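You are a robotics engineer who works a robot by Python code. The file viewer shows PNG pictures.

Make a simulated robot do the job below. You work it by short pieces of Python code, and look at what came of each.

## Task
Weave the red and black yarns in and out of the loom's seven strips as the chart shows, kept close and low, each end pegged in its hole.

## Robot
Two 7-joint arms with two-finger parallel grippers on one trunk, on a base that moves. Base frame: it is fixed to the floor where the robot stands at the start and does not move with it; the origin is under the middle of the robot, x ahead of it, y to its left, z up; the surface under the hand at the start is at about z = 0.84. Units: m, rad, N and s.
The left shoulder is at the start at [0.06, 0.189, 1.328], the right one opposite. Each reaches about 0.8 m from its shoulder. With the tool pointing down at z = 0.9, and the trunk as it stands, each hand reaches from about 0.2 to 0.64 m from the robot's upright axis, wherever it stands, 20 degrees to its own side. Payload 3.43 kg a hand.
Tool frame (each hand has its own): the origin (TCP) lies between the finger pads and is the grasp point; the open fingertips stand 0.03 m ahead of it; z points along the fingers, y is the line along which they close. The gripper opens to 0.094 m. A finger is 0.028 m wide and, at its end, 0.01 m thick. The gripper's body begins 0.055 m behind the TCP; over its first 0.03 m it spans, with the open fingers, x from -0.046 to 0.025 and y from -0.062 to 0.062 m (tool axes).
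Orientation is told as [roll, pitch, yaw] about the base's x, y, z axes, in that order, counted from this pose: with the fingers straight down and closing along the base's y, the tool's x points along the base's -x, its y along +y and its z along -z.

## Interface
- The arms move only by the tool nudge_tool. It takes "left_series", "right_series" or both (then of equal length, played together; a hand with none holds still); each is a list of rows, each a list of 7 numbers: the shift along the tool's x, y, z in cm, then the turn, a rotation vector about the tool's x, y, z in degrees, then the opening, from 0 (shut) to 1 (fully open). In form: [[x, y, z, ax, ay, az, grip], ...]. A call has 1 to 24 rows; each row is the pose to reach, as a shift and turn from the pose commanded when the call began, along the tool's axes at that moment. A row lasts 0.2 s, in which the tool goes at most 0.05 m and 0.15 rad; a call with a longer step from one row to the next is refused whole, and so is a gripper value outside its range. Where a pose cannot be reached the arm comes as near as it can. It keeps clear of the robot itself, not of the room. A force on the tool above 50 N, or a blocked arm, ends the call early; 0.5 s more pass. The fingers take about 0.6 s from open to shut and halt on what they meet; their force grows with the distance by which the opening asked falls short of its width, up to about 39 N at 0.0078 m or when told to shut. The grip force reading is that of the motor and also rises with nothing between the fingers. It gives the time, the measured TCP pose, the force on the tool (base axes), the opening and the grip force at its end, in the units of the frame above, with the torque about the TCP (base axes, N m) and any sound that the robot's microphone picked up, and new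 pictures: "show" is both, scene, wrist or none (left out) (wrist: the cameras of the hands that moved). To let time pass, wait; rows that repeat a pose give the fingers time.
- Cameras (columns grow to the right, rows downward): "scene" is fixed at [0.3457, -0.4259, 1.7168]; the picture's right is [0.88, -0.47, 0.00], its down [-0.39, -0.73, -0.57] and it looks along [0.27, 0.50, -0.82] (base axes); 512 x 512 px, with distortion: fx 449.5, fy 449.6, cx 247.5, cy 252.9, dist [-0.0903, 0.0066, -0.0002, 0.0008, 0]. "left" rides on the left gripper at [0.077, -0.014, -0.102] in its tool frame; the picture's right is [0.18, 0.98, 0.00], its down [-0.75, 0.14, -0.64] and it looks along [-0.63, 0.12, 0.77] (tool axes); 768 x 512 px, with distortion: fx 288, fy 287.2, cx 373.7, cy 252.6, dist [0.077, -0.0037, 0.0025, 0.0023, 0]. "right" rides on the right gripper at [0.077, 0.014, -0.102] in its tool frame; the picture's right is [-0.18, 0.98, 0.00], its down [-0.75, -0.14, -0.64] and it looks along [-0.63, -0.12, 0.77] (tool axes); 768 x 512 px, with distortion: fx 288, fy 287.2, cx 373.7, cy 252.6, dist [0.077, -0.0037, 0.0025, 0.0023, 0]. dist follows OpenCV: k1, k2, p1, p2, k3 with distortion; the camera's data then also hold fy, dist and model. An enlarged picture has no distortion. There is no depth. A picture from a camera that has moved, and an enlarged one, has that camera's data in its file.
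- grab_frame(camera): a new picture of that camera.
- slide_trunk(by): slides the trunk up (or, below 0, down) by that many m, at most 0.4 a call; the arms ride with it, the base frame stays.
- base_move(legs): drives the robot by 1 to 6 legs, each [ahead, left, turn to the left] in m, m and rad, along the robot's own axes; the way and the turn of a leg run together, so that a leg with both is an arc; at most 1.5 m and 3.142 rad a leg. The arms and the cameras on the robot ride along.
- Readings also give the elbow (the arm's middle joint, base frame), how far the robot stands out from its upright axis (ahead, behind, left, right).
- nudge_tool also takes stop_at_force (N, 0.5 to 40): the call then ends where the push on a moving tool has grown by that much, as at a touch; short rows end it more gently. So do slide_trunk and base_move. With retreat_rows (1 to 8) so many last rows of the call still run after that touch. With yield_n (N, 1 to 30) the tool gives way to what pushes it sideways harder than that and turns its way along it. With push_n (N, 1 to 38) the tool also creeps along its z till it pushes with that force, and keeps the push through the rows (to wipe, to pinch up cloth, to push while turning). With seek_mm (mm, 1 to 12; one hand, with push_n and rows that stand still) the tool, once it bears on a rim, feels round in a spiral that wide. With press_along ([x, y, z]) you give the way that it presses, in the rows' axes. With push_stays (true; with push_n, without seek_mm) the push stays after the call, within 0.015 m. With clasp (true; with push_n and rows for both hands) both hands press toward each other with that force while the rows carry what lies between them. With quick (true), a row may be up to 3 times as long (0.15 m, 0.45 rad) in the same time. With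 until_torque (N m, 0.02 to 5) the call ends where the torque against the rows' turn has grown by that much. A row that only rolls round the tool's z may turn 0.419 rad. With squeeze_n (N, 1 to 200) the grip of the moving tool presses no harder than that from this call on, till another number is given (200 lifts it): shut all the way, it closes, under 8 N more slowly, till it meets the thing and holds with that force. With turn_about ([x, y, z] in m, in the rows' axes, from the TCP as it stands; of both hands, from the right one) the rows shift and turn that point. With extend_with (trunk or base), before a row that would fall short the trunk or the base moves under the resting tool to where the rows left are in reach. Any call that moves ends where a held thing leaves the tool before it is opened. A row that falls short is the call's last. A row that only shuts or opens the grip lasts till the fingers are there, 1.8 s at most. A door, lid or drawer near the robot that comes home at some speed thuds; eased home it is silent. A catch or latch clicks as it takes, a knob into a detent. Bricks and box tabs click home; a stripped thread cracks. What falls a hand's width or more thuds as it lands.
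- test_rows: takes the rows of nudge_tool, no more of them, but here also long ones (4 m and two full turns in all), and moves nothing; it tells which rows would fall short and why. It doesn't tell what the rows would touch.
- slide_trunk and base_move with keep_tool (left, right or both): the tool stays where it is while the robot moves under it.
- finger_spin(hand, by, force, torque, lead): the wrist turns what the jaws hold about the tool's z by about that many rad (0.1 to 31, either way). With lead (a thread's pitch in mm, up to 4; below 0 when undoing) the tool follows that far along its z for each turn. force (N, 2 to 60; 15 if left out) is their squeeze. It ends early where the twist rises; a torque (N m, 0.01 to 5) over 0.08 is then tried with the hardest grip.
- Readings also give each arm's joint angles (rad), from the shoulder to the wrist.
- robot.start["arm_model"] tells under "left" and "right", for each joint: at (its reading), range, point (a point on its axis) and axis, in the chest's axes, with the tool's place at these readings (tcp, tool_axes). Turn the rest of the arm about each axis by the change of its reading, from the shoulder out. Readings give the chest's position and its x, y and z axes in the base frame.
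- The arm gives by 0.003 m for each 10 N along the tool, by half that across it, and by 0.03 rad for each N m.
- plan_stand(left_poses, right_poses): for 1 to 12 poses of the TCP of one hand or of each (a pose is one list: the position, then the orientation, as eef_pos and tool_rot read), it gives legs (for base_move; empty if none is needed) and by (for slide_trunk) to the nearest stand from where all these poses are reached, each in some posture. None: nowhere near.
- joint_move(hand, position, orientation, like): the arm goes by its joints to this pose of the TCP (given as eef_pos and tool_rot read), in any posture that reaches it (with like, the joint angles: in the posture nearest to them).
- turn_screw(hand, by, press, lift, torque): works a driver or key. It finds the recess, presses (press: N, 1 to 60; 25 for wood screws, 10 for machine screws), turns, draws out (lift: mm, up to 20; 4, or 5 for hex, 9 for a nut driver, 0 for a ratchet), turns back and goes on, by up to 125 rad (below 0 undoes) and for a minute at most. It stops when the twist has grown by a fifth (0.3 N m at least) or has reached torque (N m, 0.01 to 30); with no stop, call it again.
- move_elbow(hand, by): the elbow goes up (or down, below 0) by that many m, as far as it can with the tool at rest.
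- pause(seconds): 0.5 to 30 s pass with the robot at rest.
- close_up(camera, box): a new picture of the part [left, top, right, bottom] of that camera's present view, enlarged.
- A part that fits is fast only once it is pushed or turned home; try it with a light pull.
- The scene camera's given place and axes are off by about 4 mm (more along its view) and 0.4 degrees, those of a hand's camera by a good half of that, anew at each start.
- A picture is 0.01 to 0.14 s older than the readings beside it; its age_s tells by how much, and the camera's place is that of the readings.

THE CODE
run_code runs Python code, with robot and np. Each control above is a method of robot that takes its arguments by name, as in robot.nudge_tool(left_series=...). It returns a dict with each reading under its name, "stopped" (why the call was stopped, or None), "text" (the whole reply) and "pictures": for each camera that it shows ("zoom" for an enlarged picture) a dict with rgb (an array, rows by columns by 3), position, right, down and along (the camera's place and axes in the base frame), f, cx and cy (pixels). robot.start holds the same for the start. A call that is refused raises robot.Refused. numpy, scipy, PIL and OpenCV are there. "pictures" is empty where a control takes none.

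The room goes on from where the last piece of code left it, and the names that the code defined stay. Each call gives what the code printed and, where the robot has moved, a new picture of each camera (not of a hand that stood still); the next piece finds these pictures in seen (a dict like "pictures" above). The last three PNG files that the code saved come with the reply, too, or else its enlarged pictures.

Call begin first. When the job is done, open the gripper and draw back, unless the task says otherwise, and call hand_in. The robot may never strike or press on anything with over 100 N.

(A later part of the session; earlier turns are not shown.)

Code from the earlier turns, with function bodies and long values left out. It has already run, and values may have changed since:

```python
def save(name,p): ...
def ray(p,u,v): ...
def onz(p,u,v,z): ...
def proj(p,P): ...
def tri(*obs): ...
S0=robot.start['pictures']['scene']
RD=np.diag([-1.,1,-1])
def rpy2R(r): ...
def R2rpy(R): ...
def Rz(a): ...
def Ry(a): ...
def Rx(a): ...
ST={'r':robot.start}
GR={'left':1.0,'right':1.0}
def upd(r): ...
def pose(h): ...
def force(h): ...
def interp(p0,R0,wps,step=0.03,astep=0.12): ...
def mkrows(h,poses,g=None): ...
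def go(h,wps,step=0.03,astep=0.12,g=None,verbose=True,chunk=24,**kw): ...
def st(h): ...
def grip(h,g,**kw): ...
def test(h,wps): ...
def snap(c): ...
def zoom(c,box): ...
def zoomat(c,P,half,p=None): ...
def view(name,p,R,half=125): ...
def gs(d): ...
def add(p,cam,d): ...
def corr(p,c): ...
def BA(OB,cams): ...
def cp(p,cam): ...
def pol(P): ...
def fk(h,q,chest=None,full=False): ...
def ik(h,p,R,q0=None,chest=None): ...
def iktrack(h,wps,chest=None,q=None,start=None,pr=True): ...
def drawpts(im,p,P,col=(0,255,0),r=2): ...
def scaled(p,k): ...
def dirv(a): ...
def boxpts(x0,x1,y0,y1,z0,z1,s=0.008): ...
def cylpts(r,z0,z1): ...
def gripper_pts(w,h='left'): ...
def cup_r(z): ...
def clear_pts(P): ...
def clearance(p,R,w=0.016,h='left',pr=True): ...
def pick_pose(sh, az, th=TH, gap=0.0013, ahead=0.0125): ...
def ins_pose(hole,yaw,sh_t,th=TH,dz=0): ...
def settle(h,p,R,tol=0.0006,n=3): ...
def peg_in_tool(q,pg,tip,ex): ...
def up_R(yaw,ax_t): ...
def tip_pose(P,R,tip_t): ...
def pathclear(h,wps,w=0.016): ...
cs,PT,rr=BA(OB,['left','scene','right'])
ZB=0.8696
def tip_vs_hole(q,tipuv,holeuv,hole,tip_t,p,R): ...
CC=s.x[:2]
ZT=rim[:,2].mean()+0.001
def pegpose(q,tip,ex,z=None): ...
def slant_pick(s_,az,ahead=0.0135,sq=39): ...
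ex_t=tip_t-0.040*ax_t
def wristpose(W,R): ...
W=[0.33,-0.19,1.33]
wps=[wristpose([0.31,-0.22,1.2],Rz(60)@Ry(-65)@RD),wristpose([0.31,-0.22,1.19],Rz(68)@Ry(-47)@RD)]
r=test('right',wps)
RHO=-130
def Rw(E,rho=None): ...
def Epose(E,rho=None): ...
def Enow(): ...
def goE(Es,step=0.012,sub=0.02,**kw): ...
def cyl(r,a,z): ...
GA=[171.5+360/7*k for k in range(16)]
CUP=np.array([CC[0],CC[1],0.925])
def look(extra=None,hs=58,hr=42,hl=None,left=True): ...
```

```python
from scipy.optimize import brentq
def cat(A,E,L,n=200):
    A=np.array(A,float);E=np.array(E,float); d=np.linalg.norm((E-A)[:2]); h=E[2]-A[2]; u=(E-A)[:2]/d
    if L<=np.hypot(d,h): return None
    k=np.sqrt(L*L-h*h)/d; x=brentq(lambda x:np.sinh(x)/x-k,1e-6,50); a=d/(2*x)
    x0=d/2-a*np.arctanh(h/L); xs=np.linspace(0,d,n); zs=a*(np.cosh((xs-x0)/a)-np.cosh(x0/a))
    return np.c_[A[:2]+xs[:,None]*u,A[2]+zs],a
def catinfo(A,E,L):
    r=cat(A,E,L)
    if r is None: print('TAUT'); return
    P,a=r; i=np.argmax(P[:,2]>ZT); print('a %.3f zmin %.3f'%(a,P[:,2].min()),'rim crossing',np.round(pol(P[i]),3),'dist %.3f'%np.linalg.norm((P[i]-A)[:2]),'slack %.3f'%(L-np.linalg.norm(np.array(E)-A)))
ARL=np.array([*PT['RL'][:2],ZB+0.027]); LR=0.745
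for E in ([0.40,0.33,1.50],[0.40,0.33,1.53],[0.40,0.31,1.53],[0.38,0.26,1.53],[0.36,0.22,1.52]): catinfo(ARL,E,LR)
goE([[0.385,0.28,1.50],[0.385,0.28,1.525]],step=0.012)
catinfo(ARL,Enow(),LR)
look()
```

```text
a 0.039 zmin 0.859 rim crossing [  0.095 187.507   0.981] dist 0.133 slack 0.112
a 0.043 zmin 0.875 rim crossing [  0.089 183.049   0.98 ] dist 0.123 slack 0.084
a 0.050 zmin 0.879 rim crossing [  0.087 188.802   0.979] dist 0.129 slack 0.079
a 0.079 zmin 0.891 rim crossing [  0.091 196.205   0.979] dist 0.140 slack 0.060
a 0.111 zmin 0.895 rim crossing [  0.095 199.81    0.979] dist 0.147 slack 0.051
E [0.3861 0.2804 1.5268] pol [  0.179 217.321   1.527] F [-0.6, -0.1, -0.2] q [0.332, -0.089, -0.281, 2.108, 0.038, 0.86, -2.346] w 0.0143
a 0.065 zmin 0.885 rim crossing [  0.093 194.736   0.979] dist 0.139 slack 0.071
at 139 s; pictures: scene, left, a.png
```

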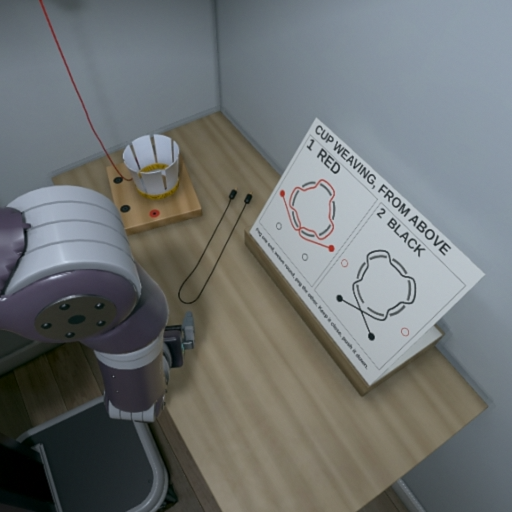

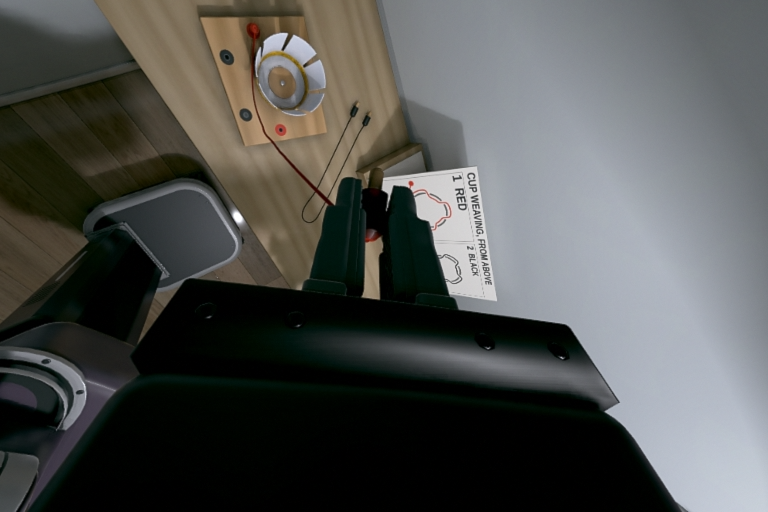

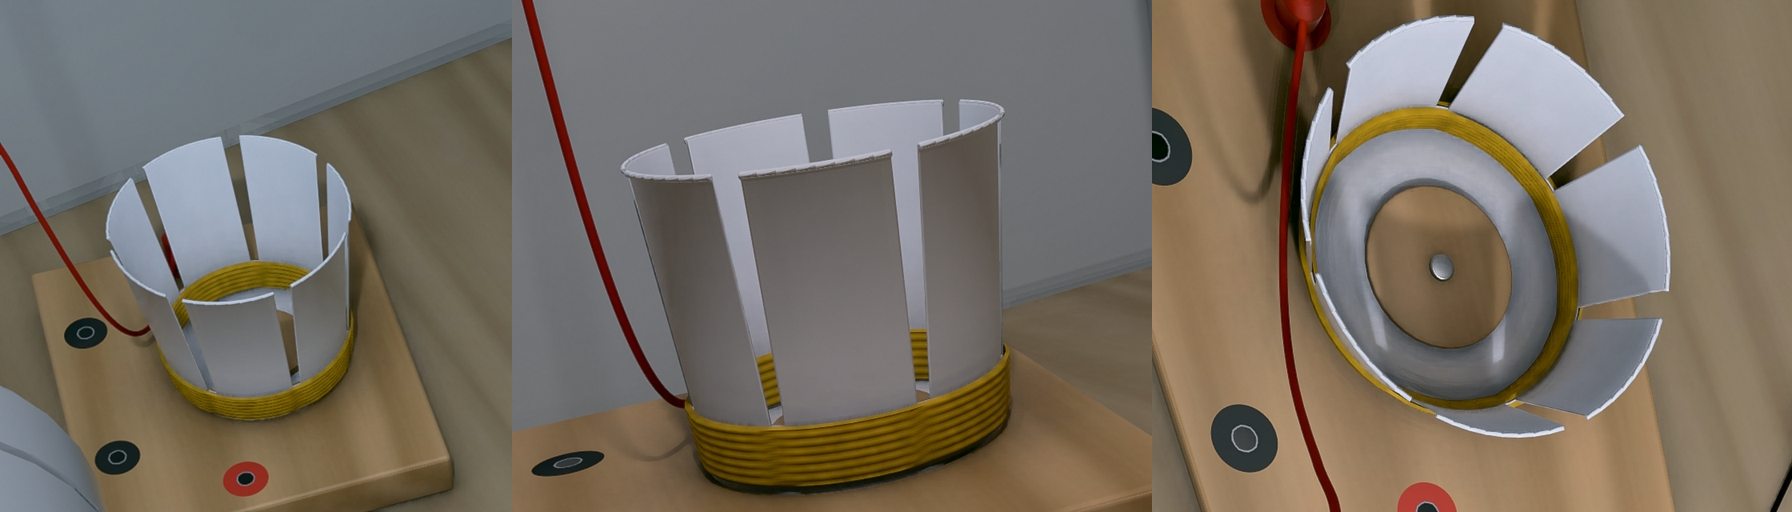

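```python
for E in (cyl(0.07,205,1.555),cyl(0.035,190,1.565),cyl(0.02,160,1.565)): catinfo(ARL,E,LR)
goE([cyl(0.10,205,1.55),cyl(0.04,195,1.562)],step=0.008)
upd(robot.pause(seconds=1.5))
look()
```

```text
a 0.025 zmin 0.875 rim crossing [  0.049 167.804   0.981] dist 0.090 slack 0.073
a 0.017 zmin 0.874 rim crossing [  0.038 140.691   0.981] dist 0.072 slack 0.069
a 0.014 zmin 0.871 rim crossing [  0.036 120.219   0.98 ] dist 0.064 slack 0.071
E [0.4885 0.3783 1.5601] pol [  0.041 194.764   1.56 ] F [0.7, -0.1, -0.3] q [0.463, 0.175, -0.267, 1.805, 0.058, 0.656, -2.353] w 0.0143
at 145 s; pictures: scene, left, a.png
```

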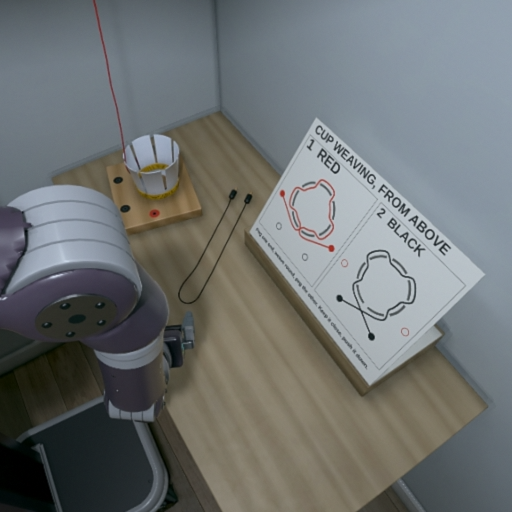

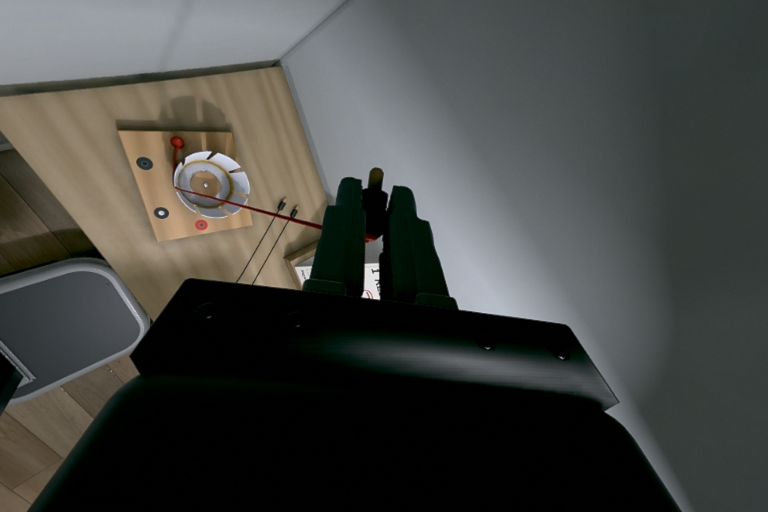

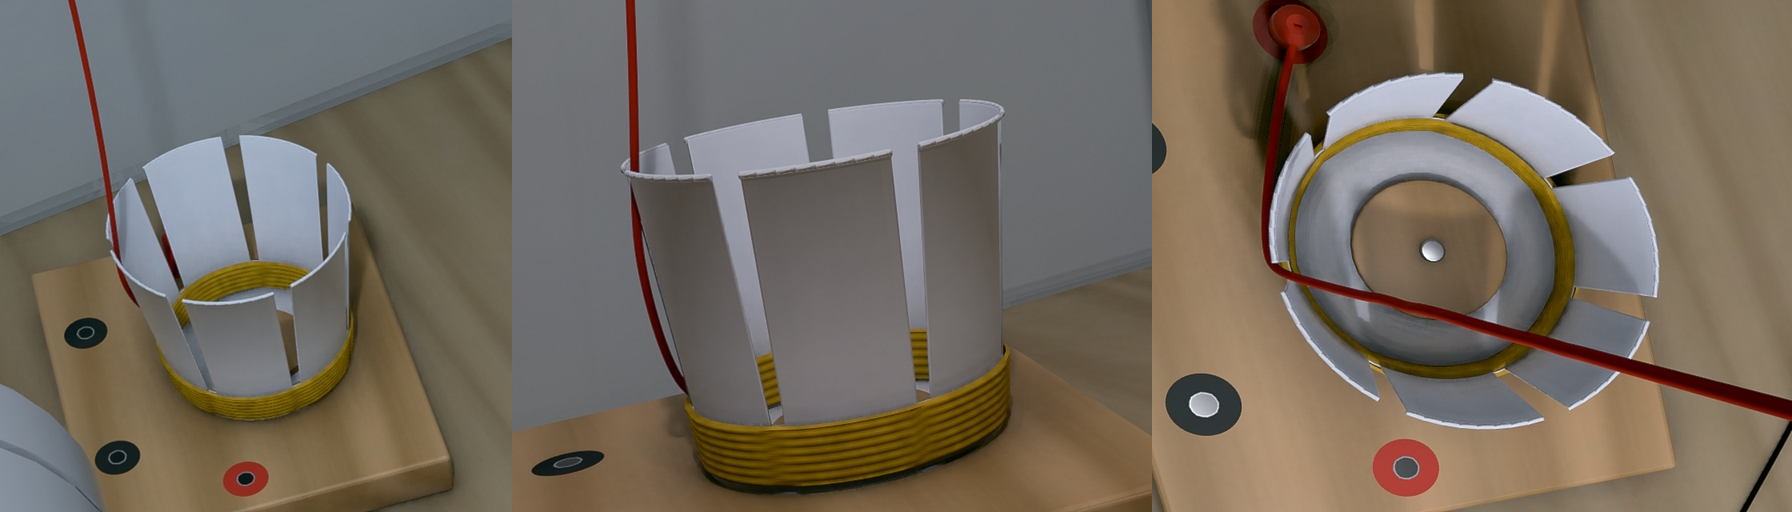

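```python
ZY=0.893
def hand_for(A,az,a,L,sag=0.0):
    d=a*np.arcsinh(L/a); h=np.sqrt(L*L+a*a)-a
    return np.array(A)+d*dirv(az)+[0,0,h-sag]
A0=cyl(0.0575,GA[0]-2,ZY); L0_=LR-0.100
Es=[hand_for(A0,300,0.012,L0_,-0.005),hand_for(A0,280,0.025,L0_),hand_for(A0,275,0.05,L0_)]
for E in Es: print(E,np.round(pol(E),3))
goE(Es,step=0.007)
upd(robot.pause(seconds=1.0))
look()
```

```text
[0.4998 0.3507 1.5311] [  0.048 233.253   1.531]
[0.4889 0.3022 1.5135] [  0.095 245.533   1.513]
[0.4859 0.2373 1.4899] [  0.157 254.376   1.49 ]
E [0.4874 0.2358 1.4902] pol [  0.158 255.032   1.49 ] F [-0.5, 0.2, 0.4] q [0.155, 0.126, -0.185, 1.948, 0.042, 0.658, -2.335] w 0.0143
at 153 s; pictures: scene, left, a.png
```

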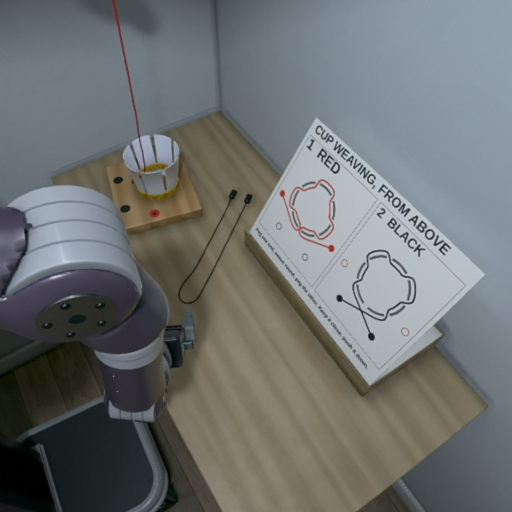

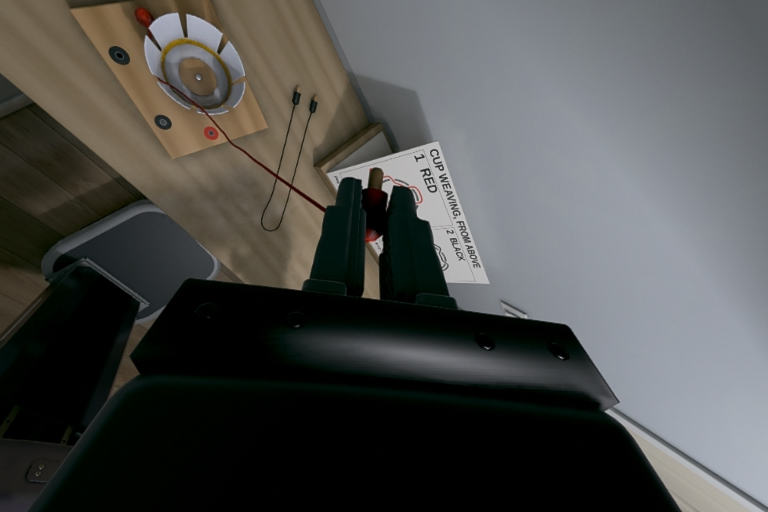

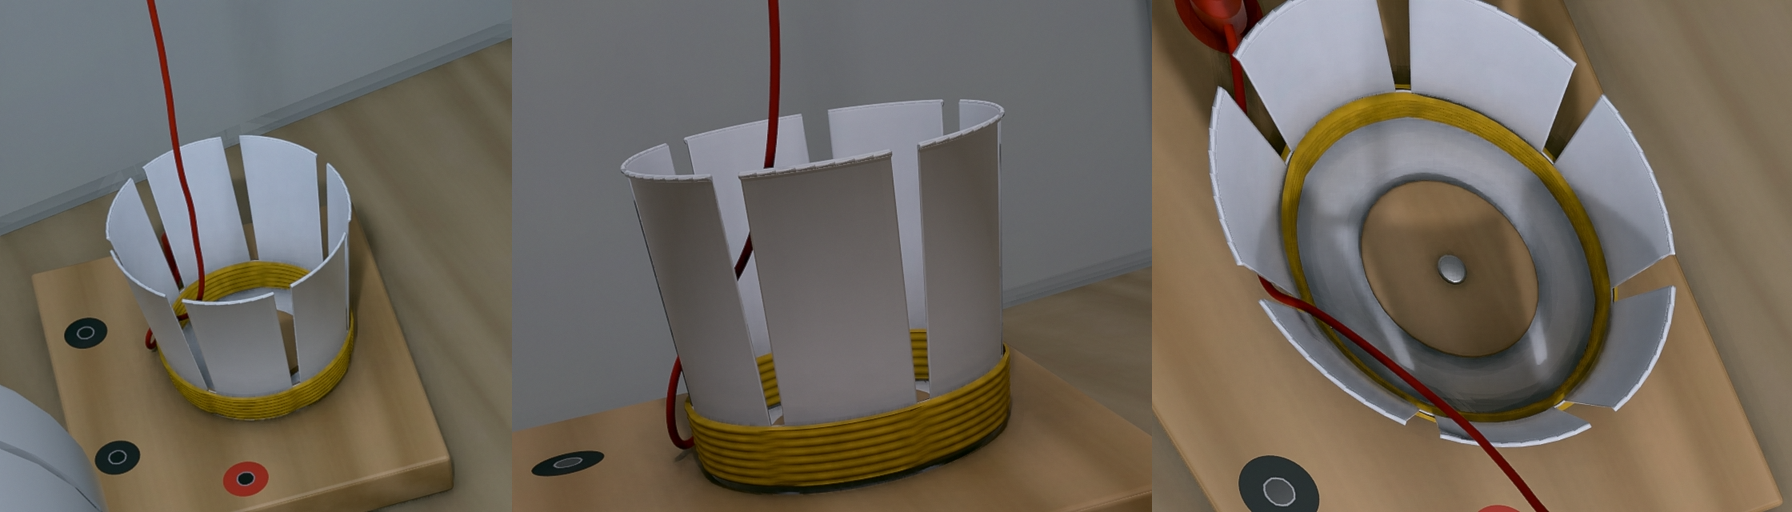

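```python
goE([[0.44,0.28,1.505],[0.40,0.305,1.505]],step=0.007)
upd(robot.pause(seconds=1.0))
look()
```

```text
E [0.3981 0.3058 1.5053] pol [  0.154 212.534   1.505] F [0.5, 0.2, 0.0] q [0.386, -0.054, -0.195, 2.066, 0.035, 0.801, -2.34] w 0.0143
at 158 s; pictures: scene, left, a.png
```

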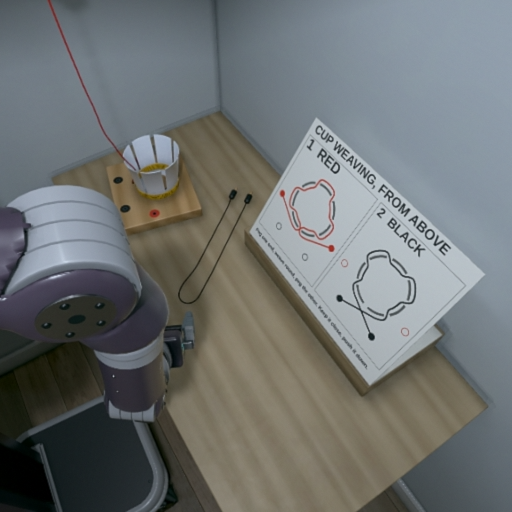

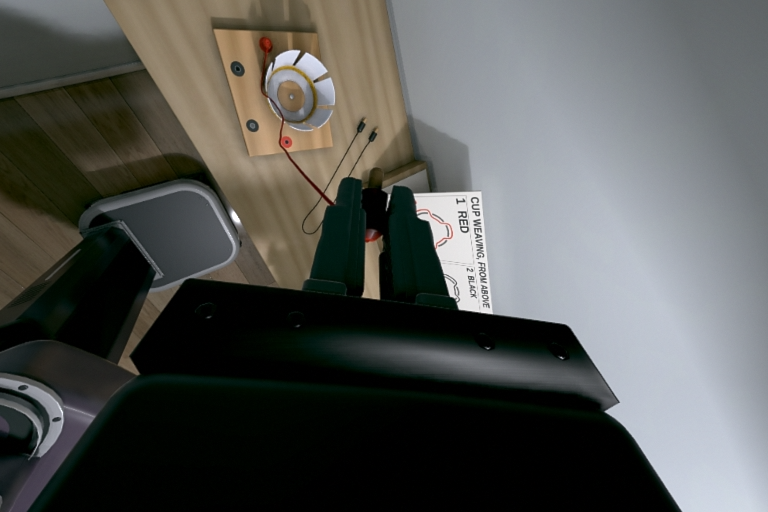

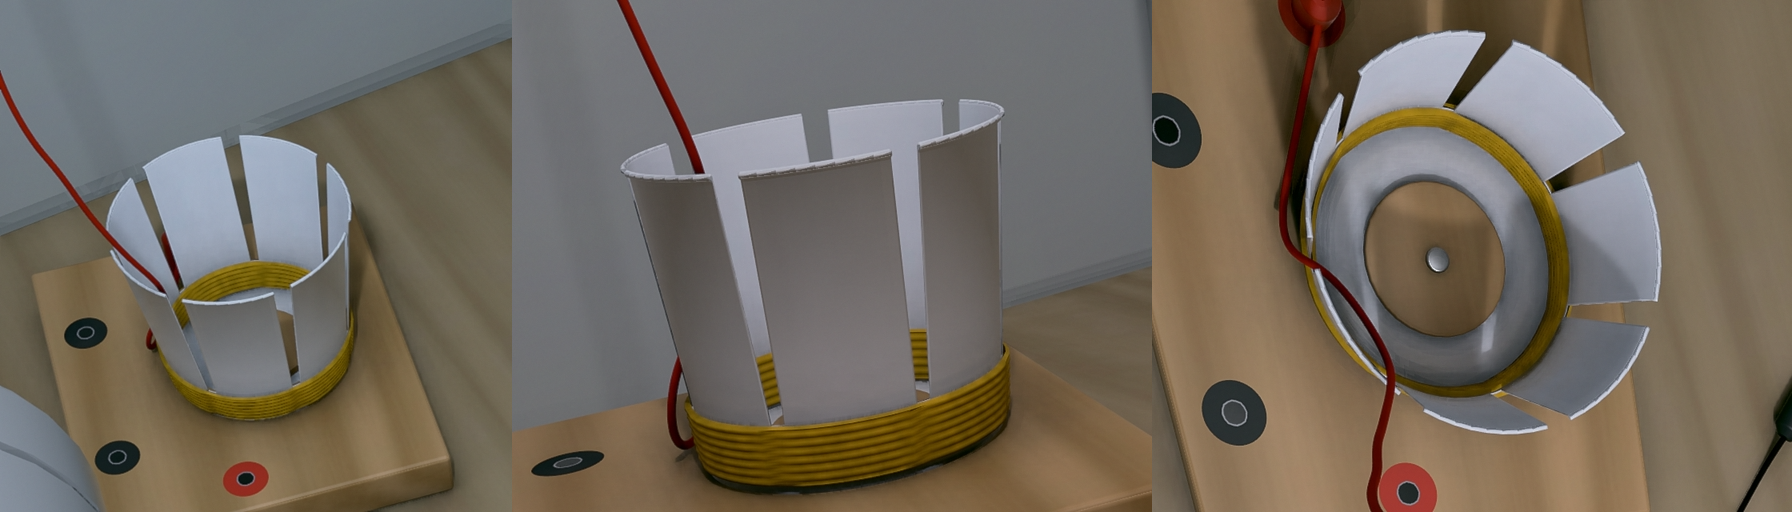

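```python
goE([[0.41,0.25,1.495],[0.43,0.17,1.465]],step=0.007)
upd(robot.pause(seconds=1.0))
look()
```

```text
E [0.4295 0.1698 1.4643] pol [  0.24  245.717   1.464] F [0.0, -0.2, -0.6] q [0.002, 0.007, -0.131, 2.068, 0.038, 0.735, -2.346] w 0.0143
at 163 s; pictures: scene, left, a.png
```

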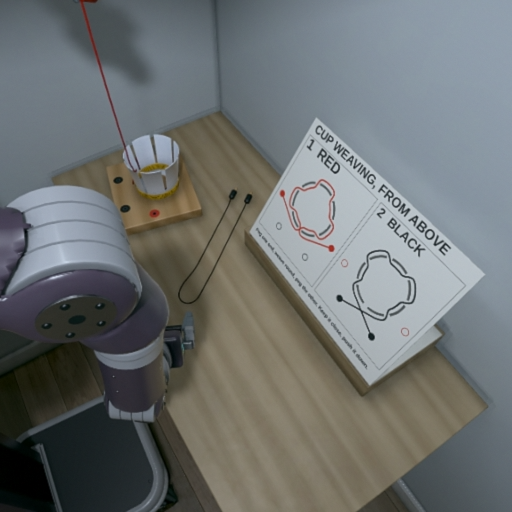

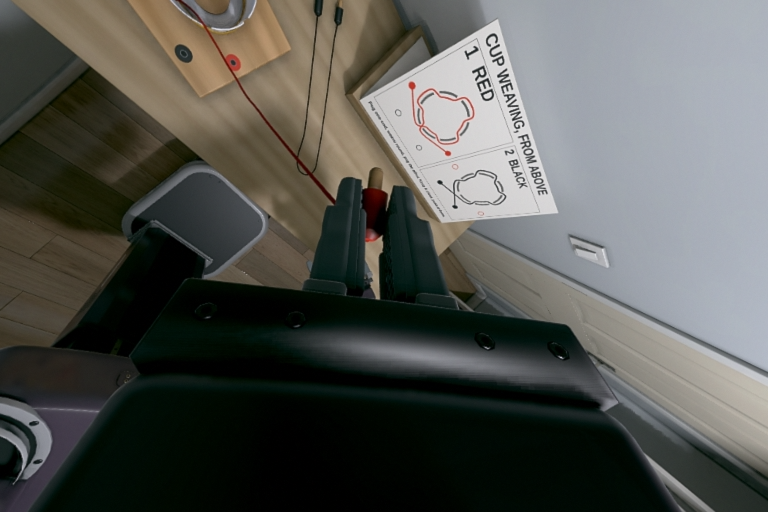

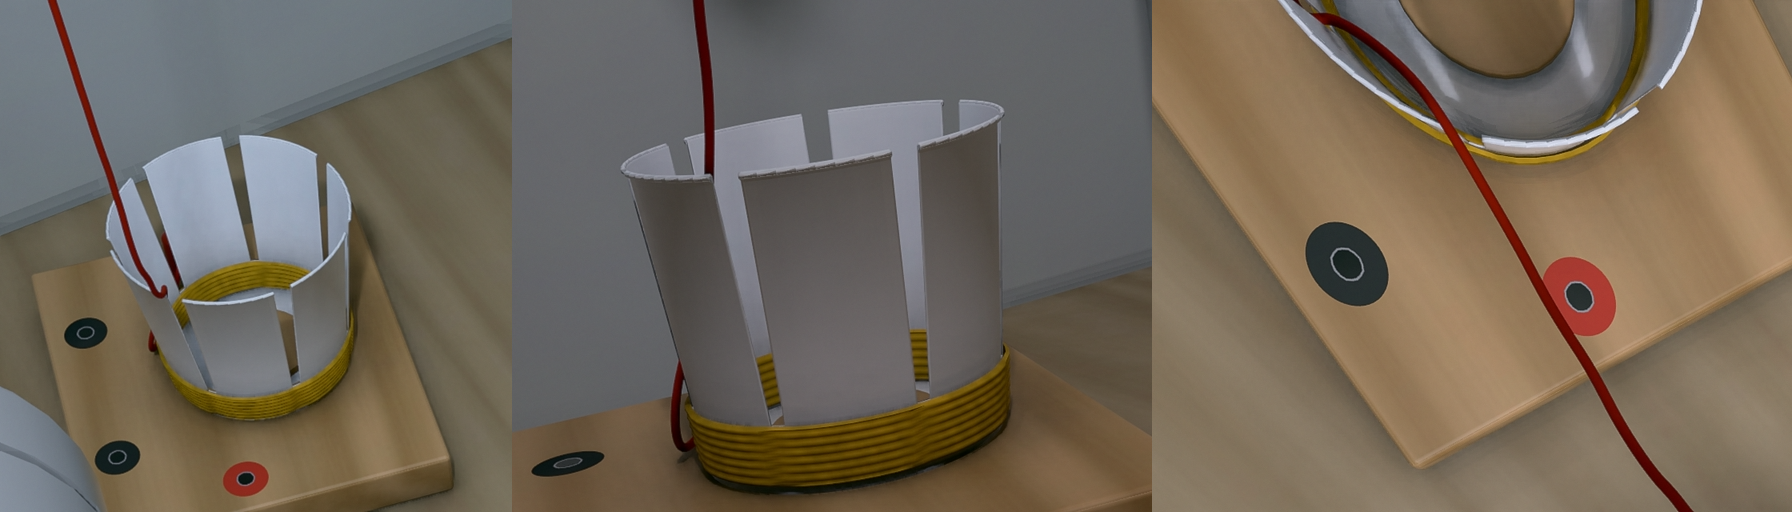

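```python
goE([[0.49,0.14,1.455],[0.53,0.12,1.44]],step=0.007)
upd(robot.pause(seconds=1.0))
look(left=False)
```

```text
E [0.5307 0.122  1.4387] pol [  0.267 270.517   1.439] F [-0.9, -0.6, 0.0] q [-0.108, 0.281, -0.094, 1.82, 0.023, 0.581, -2.321] w 0.0143
at 168 s; pictures: scene, left, a.png
```

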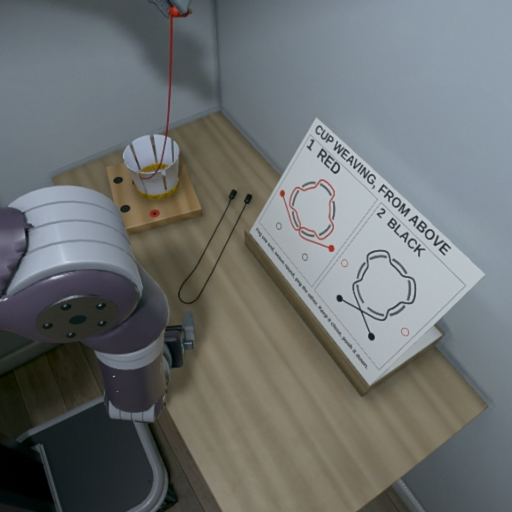

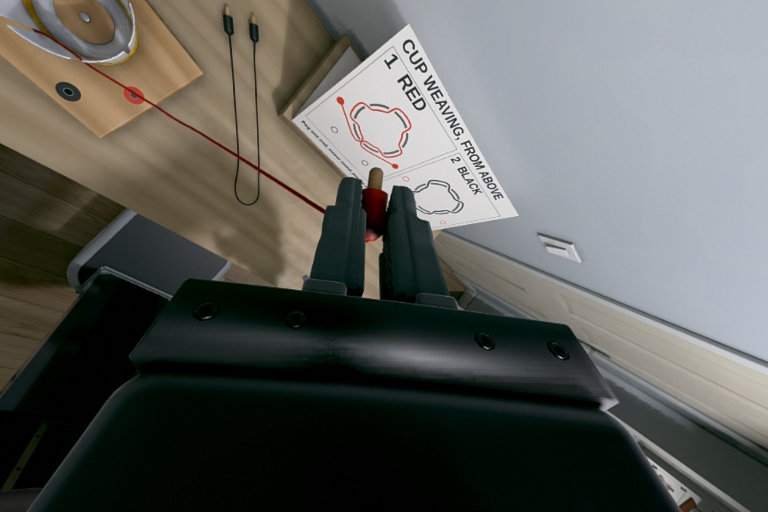

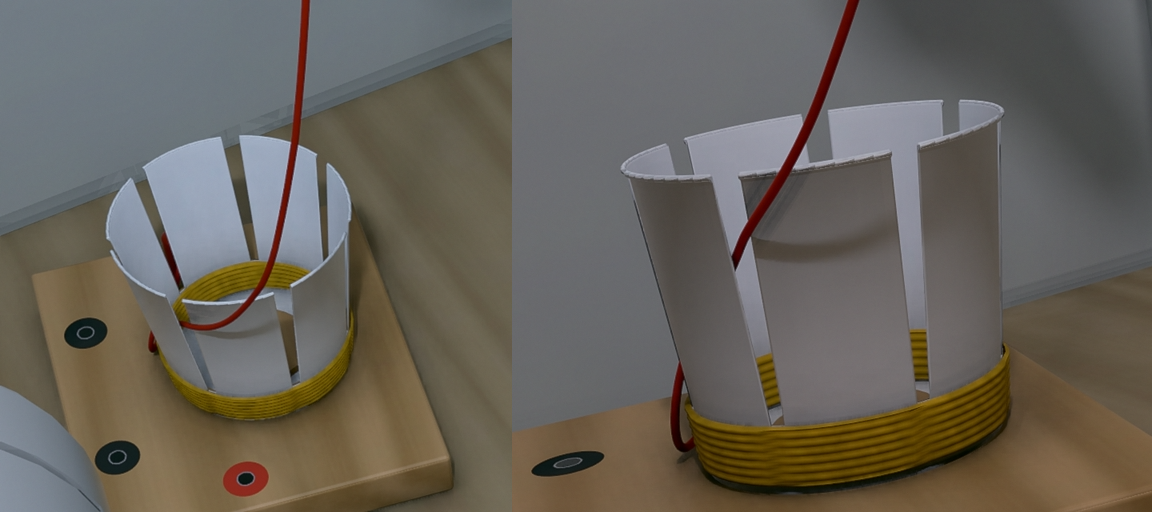

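```python
def shoulder(ch=None):
    r=ST['r']; c=np.array(r['chest position']) if ch is None else np.array(ch); return c+np.array(r['chest axes']).T@np.array([0.0585,0.1876,0.0006])
def Rw(E,rho=None,ch=None):
    rho=RHO if rho is None else rho; S=shoulder(ch)
    phi=np.degrees(np.arctan2(E[1]-S[1],E[0]-S[0])); rr_=np.hypot(E[1]-S[1],E[0]-S[0])
    tau=np.clip((E[2]-S[2]+0.22)*110+(rr_-0.42)*75,0,45)
    tau=max(tau,np.clip((rr_-0.50)*130,0,45))
    return Rz(phi)@Ry(-tau)@Rz(rho)@RD
ch=np.array(ST['r']['chest position']); print(ch)
for sft in ([0,-0.17,0],[0,-0.17,-0.12]):
  print(sft)
  for E in ([0.55,0.28,1.45],[0.66,0.33,1.4],[0.66,0.45,1.35],[0.56,0.50,1.3],[0.45,0.50,1.25],[0.50,-0.25,0.88],[0.54,-0.14,0.88],[0.50,-0.1,1.2]):
    c_=ch+sft; R=Rw(E,None,c_); q,e,er=ik('left',np.array(E)-R@ex_t,R,[0.2,0.8,0,1.4,0,0.6,-2.3],c_)
    print(E,q.round(2),'%.4f %.3f'%(e,er))
```

```text
[0.0019 0.0006 1.4131]
[0, -0.17, 0]
[0.55, 0.28, 1.45] [ 0.52  0.46 -0.09  1.54  0.04  0.55 -2.33] 0.0000 0.000
[0.66, 0.33, 1.4] [ 0.51  0.94 -0.15  0.99  0.03  0.63 -2.31] 0.0000 0.000
[0.66, 0.45, 1.35] [ 0.65  1.41 -0.22  0.34  0.02  0.81 -2.3 ] 0.0049 0.080
[0.56, 0.5, 1.3] [ 0.79  1.35 -0.2   0.52  0.02  0.92 -2.3 ] 0.0000 0.000
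[0.45, 0.5, 1.25] [ 0.92  1.08 -0.09  1.03  0.01  0.75 -2.3 ] 0.0000 0.000
[0.5, -0.25, 0.88] [-0.52  2.12 -0.22  0.34  0.    0.8  -2.3 ] 0.0032 0.053
[0.54, -0.14, 0.88] [-0.29  2.12 -0.22  0.34  0.    0.84 -2.3 ] 0.0020 0.034
[0.5, -0.1, 1.2] [-0.23  0.77  0.09  1.58  0.    0.64 -2.3 ] 0.0000 0.000
[0, -0.17, -0.12]
[0.55, 0.28, 1.45] [ 0.53  0.43 -0.21  1.36  0.04  0.77 -2.32] 0.0000 0.000
[0.66, 0.33, 1.4] [ 0.51  0.96 -0.22  0.64  0.02  0.94 -2.3 ] 0.0009 0.026
[0.66, 0.45, 1.35] [ 0.65  1.24 -0.22  0.34  0.02  0.83 -2.3 ] 0.0093 0.156
[0.56, 0.5, 1.3] [ 0.79  1.   -0.18  0.87  0.03  0.67 -2.31] 0.0000 0.000
[0.45, 0.5, 1.25] [ 0.92  0.79 -0.09  1.25  0.03  0.6  -2.32] 0.0000 0.000
[0.5, -0.25, 0.88] [-0.52  1.48  0.01  0.96  0.    0.66 -2.3 ] 0.0000 0.000
[0.54, -0.14, 0.88] [-0.29  1.46  0.02  0.99  0.    0.66 -2.3 ] 0.0000 0.000
[0.5, -0.1, 1.2] [-0.23  0.45  0.04  1.78  0.02  0.59 -2.32] 0.0000 0.000
at 168 s; pictures: none, as the robot has not moved
```

```python
wps=[wristpose([0.33,-0.40,1.27],Rz(70)@Ry(-47)@RD),wristpose([0.30,-0.55,1.33],Rz(75)@Ry(-52)@RD)]
iktrack('right',wps); r=test('right',wps)
if 'short' not in r['text']: go('right',wps,astep=0.12)
goE([[0.50,0.02,1.36],[0.50,-0.04,1.28]],step=0.012)
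look(left=False)
```

```text
[ 0.381 -0.259  1.13 ] q [ 0.66  0.7   0.68  1.61 -2.02 -0.88  0.2 ] err 0.0000 0.000 wrist [ 0.33 -0.4   1.27]
[ 0.342 -0.394  1.204] q [ 0.98  0.77  0.45  1.42 -2.48 -1.28  0.39] err 0.0000 0.000 wrist [ 0.3  -0.55  1.33]
every row is in reach
right t 171.9 p [ 0.3401 -0.3942  1.2022] rpy [  0.1 -52.2  75.2] F [0.2, 0.4, 0.4] w 0.094 gf 0.1 q [0.986, 0.787, 0.415, 1.443, -2.482, -1.278, 0.379] el [0.2103, -0.4175, 1.5523]
E [ 0.498  -0.0383  1.2819] pol [  0.428 265.944   1.282] F [0.1, -0.7, -0.9] q [-0.44, 0.63, 0.016, 1.632, 0.026, 0.6, -2.323] w 0.0143
at 177 s; pictures: scene, right, left, a.png
```

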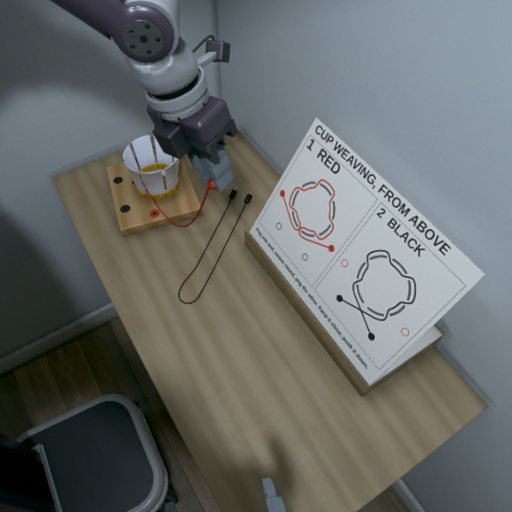

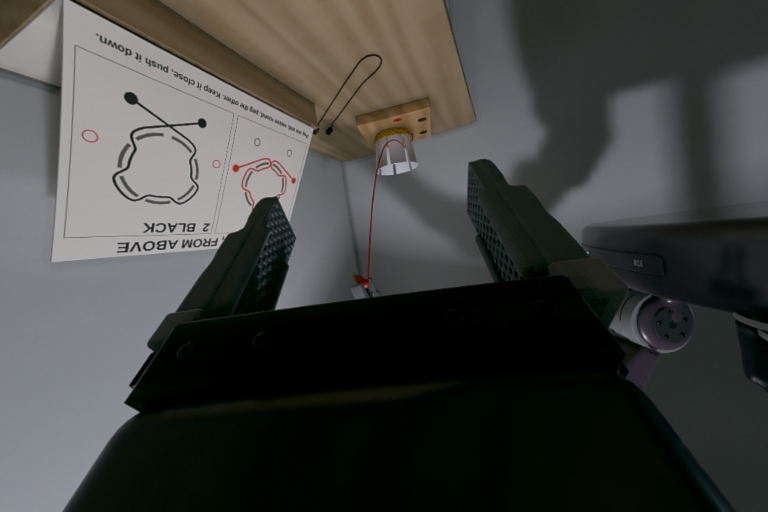

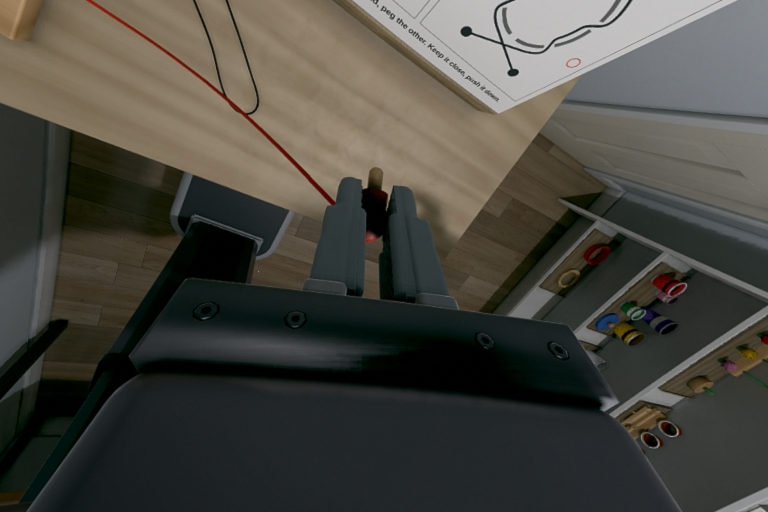

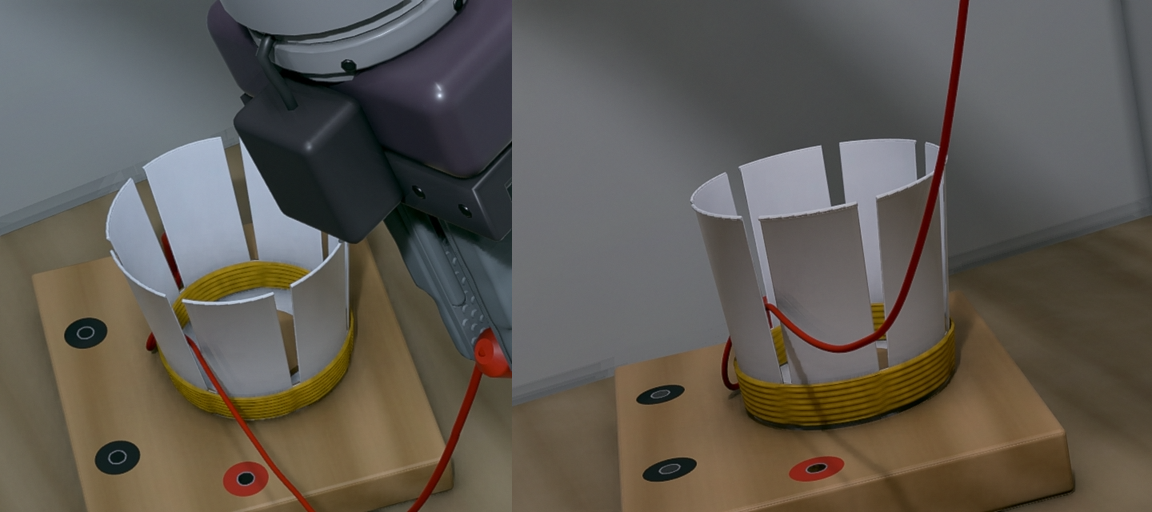

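```python
r=upd(robot.slide_trunk(by=-0.2)); print(r['stopped'],Enow())
Es=[[0.48,-0.12,1.0],[0.47,-0.19,0.885]]
wps=[Epose(E) for E in Es+[[0.47,-0.27,0.885]]]
iktrack('left',wps); r=test('left',wps); clearance(*wps[1]); print(pose('right')[0])
if 'short' not in r['text']: goE(Es,step=0.012)
look(left=False)
```

```text
None [ 0.4992 -0.038   1.0827]
[ 0.496 -0.114  1.017] q [-0.6   0.93  0.    1.37  0.01  0.7  -2.3 ] err 0.0000 0.000 wrist [ 0.472 -0.097  1.22 ]
[ 0.486 -0.186  0.902] q [-0.72  1.33 -0.03  1.01  0.01  0.71 -2.3 ] err 0.0000 0.000 wrist [ 0.467 -0.168  1.106]
[ 0.485 -0.266  0.903] q [-0.82  1.52 -0.12  0.73  0.01  0.75 -2.3 ] err 0.0000 0.000 wrist [ 0.45  -0.227  1.102]
every row is in reach
fingers {'cup': 482, 'wall': 770, 'back': 315, 'base': 435, 'table': 30} body {'cup': 440, 'wall': 730, 'back': 235, 'base': 403, 'table': 109}
[ 0.3404 -0.3932  1.002 ]
E [ 0.4687 -0.1899  0.8824] pol [  0.582 264.126   0.882] F [-0.1, -0.4, -0.9] q [-0.721, 1.311, -0.003, 1.002, 0.003, 0.707, -2.299] w 0.0143
at 186 s; pictures: scene, right, left, a.png
```

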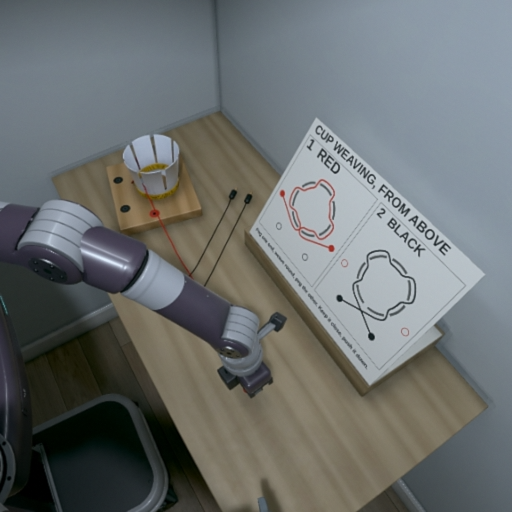

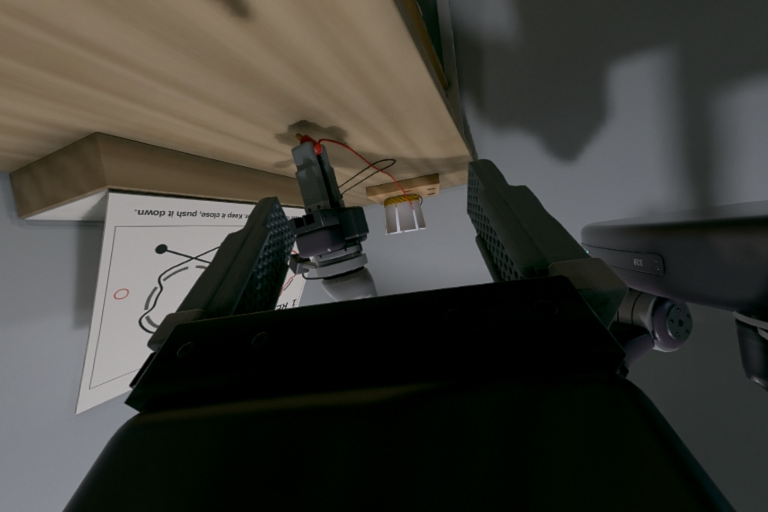

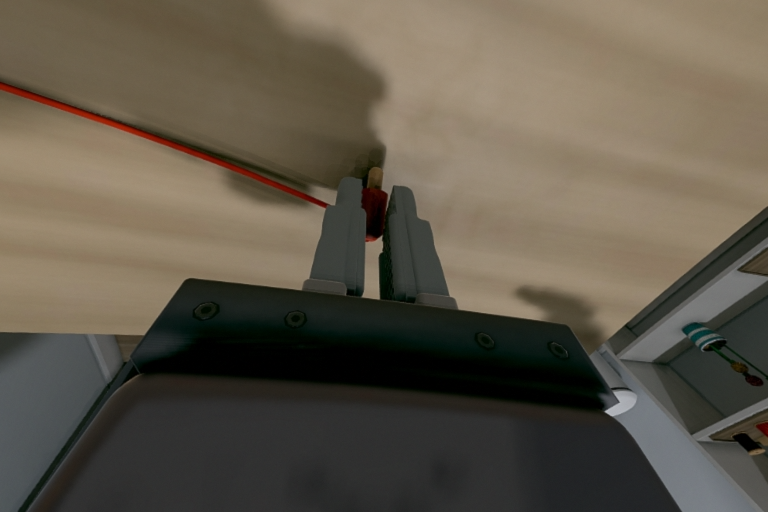

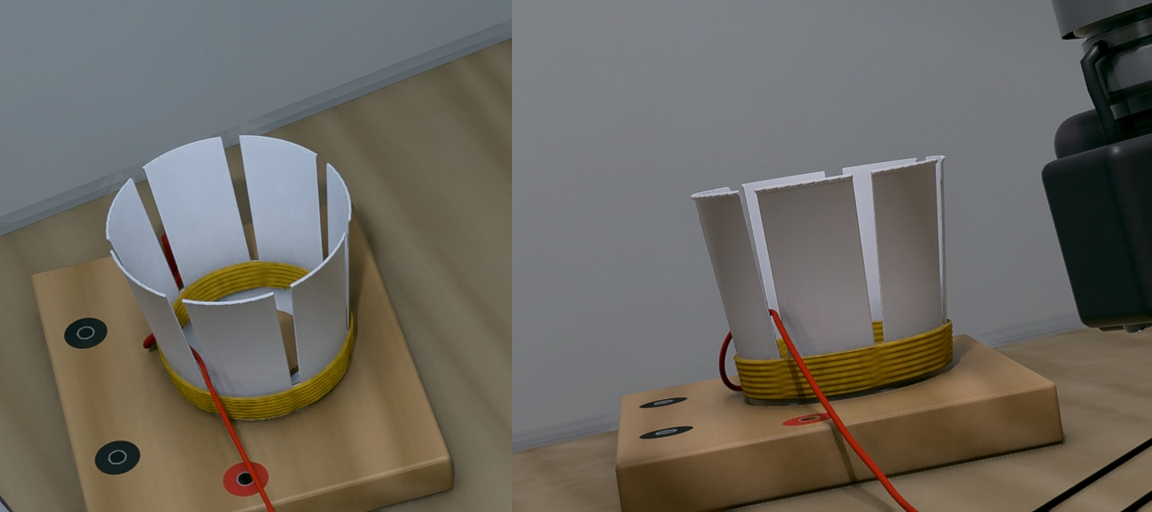

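```python
def meanF(h='left',t=0.6):
    r=upd(robot.pause(seconds=t)); return np.array(r[h+'_force'])
def tighten(u,maxd,chunk=0.012,row=0.001,Fmax=1.5,saf=2.5,h='left',pr=True):
    u=np.array(u,float); u/=np.linalg.norm(u); F0=meanF(h); p0,R=pose(h); d=0
    while d<maxd-1e-6:
        c=min(chunk,maxd-d); n=int(np.ceil(c/row)); p,Rn=pose(h)
        rows=[[*map(float,Rn.T@u*(c*(i+1)/n)*100),0,0,0,float(GR[h])] for i in range(n)]
        r=upd(robot.nudge_tool(**{h+'_series':rows},stop_at_force=saf)); F=meanF(h)-F0
        d=(pose(h)[0]-p0)@u if r['stopped'] else d+c
        if pr: print('d %.1f'%((pose(h)[0]-p0)@u*1e3),'T %.2f'%(-F@u),F.round(1),(r['stopped'] or '')[:60])
        if -F@u>Fmax or r['stopped']: break
    return (pose(h)[0]-p0)@u,-F@u
goE([[0.47,-0.215,0.88]],step=0.005)
tighten([0,-1,0],0.06)
print(Enow()); look(left=False)
```

```text
E [ 0.4698 -0.2148  0.8798] pol [  0.606 264.466   0.88 ] F [0.1, 0.1, 0.3] q [-0.75, 1.36, -0.023, 0.93, 0.009, 0.707, -2.293] w 0.0143
d 11.6 T -0.30 [ 0.  -0.3  0.1] 
d 22.8 T 1.20 [ 0.6  1.2 -1.1] 
d 30.6 T 3.20 [ 0.2  3.2 -0.9] stopped in row 10 (left hand): the force on the tool changed
[ 0.4693 -0.2453  0.8795]
at 201 s; pictures: scene, left, a.png
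```

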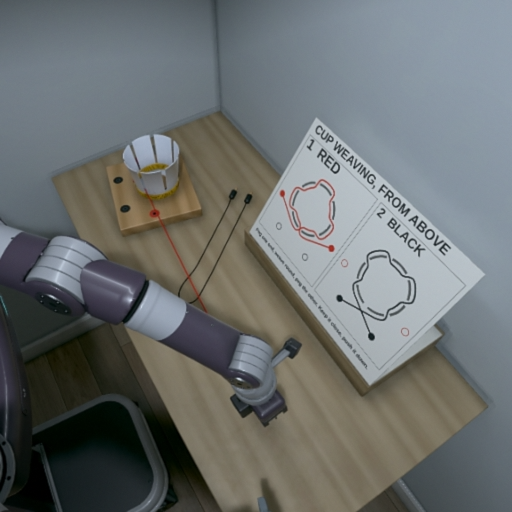

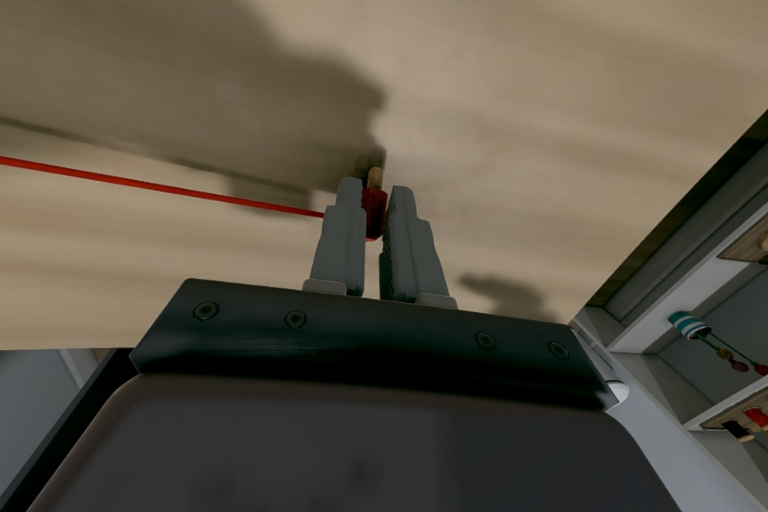

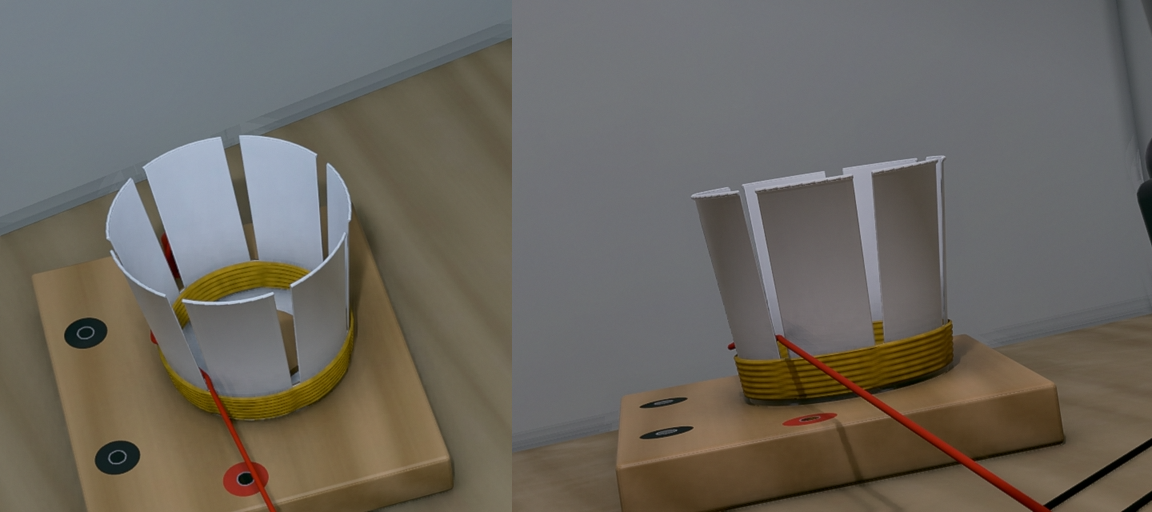

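```python
goE([[0.48,-0.20,0.90],[0.50,-0.08,1.05]],step=0.012)
r=upd(robot.slide_trunk(by=0.2)); print(r['stopped'],Enow())
A1=cyl(0.058,GA[1]+3,0.902); L1=0.585
Es=[hand_for(A1,280,0.2,L1,0.01),hand_for(A1,292,0.08,L1,0.003),hand_for(A1,305,0.045,L1)]
for E in Es: print(E,np.round(pol(E),3)); catinfo(A1,E,L1)
goE(Es,step=0.010)
wps=[wristpose([0.33,-0.40,1.27],Rz(70)@Ry(-47)@RD),wristpose([0.31,-0.26,1.20],Rz(70)@Ry(-47)@RD)]
go('right',wps,astep=0.12)
look()
```

```text
E [ 0.5016 -0.0803  1.0518] pol [  0.47  266.743   1.052] F [-0.1, 0.4, -0.5] q [-0.52, 0.728, 0.07, 1.471, 0.005, 0.635, -2.307] w 0.0143
None [ 0.5015 -0.0808  1.2517]
[ 0.5502 -0.0063  1.3102] [  0.396 273.184   1.31 ]
a 0.183 zmin 0.901 rim crossing [  0.223 267.841   0.978] dist 0.184 slack 0.041
[0.5685 0.1478 1.4094] [  0.244 279.469   1.409]
a 0.077 zmin 0.902 rim crossing [  0.141 269.888   0.979] dist 0.107 slack 0.034
[0.5721 0.227  1.4437] [  0.168 285.142   1.444]
a 0.045 zmin 0.902 rim crossing [  0.103 271.316   0.979] dist 0.074 slack 0.024
E [0.575  0.2279 1.4403] pol [  0.168 286.182   1.44 ] F [-0.3, -0.4, -0.2] q [0.113, 0.328, 0.003, 1.63, 0.04, 0.579, -2.327] w 0.0143
right t 226.0 p [ 0.3618 -0.1186  1.0598] rpy [ -0.3 -47.   70.3] F [0.6, -0.9, -0.8] w 0.094 gf 0.0 q [0.278, 0.744, 0.956, 1.573, -1.377, -0.838, -0.183] el [0.3066, -0.2585, 1.4745]
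at 226 s; pictures: scene, right, left, a.png
```

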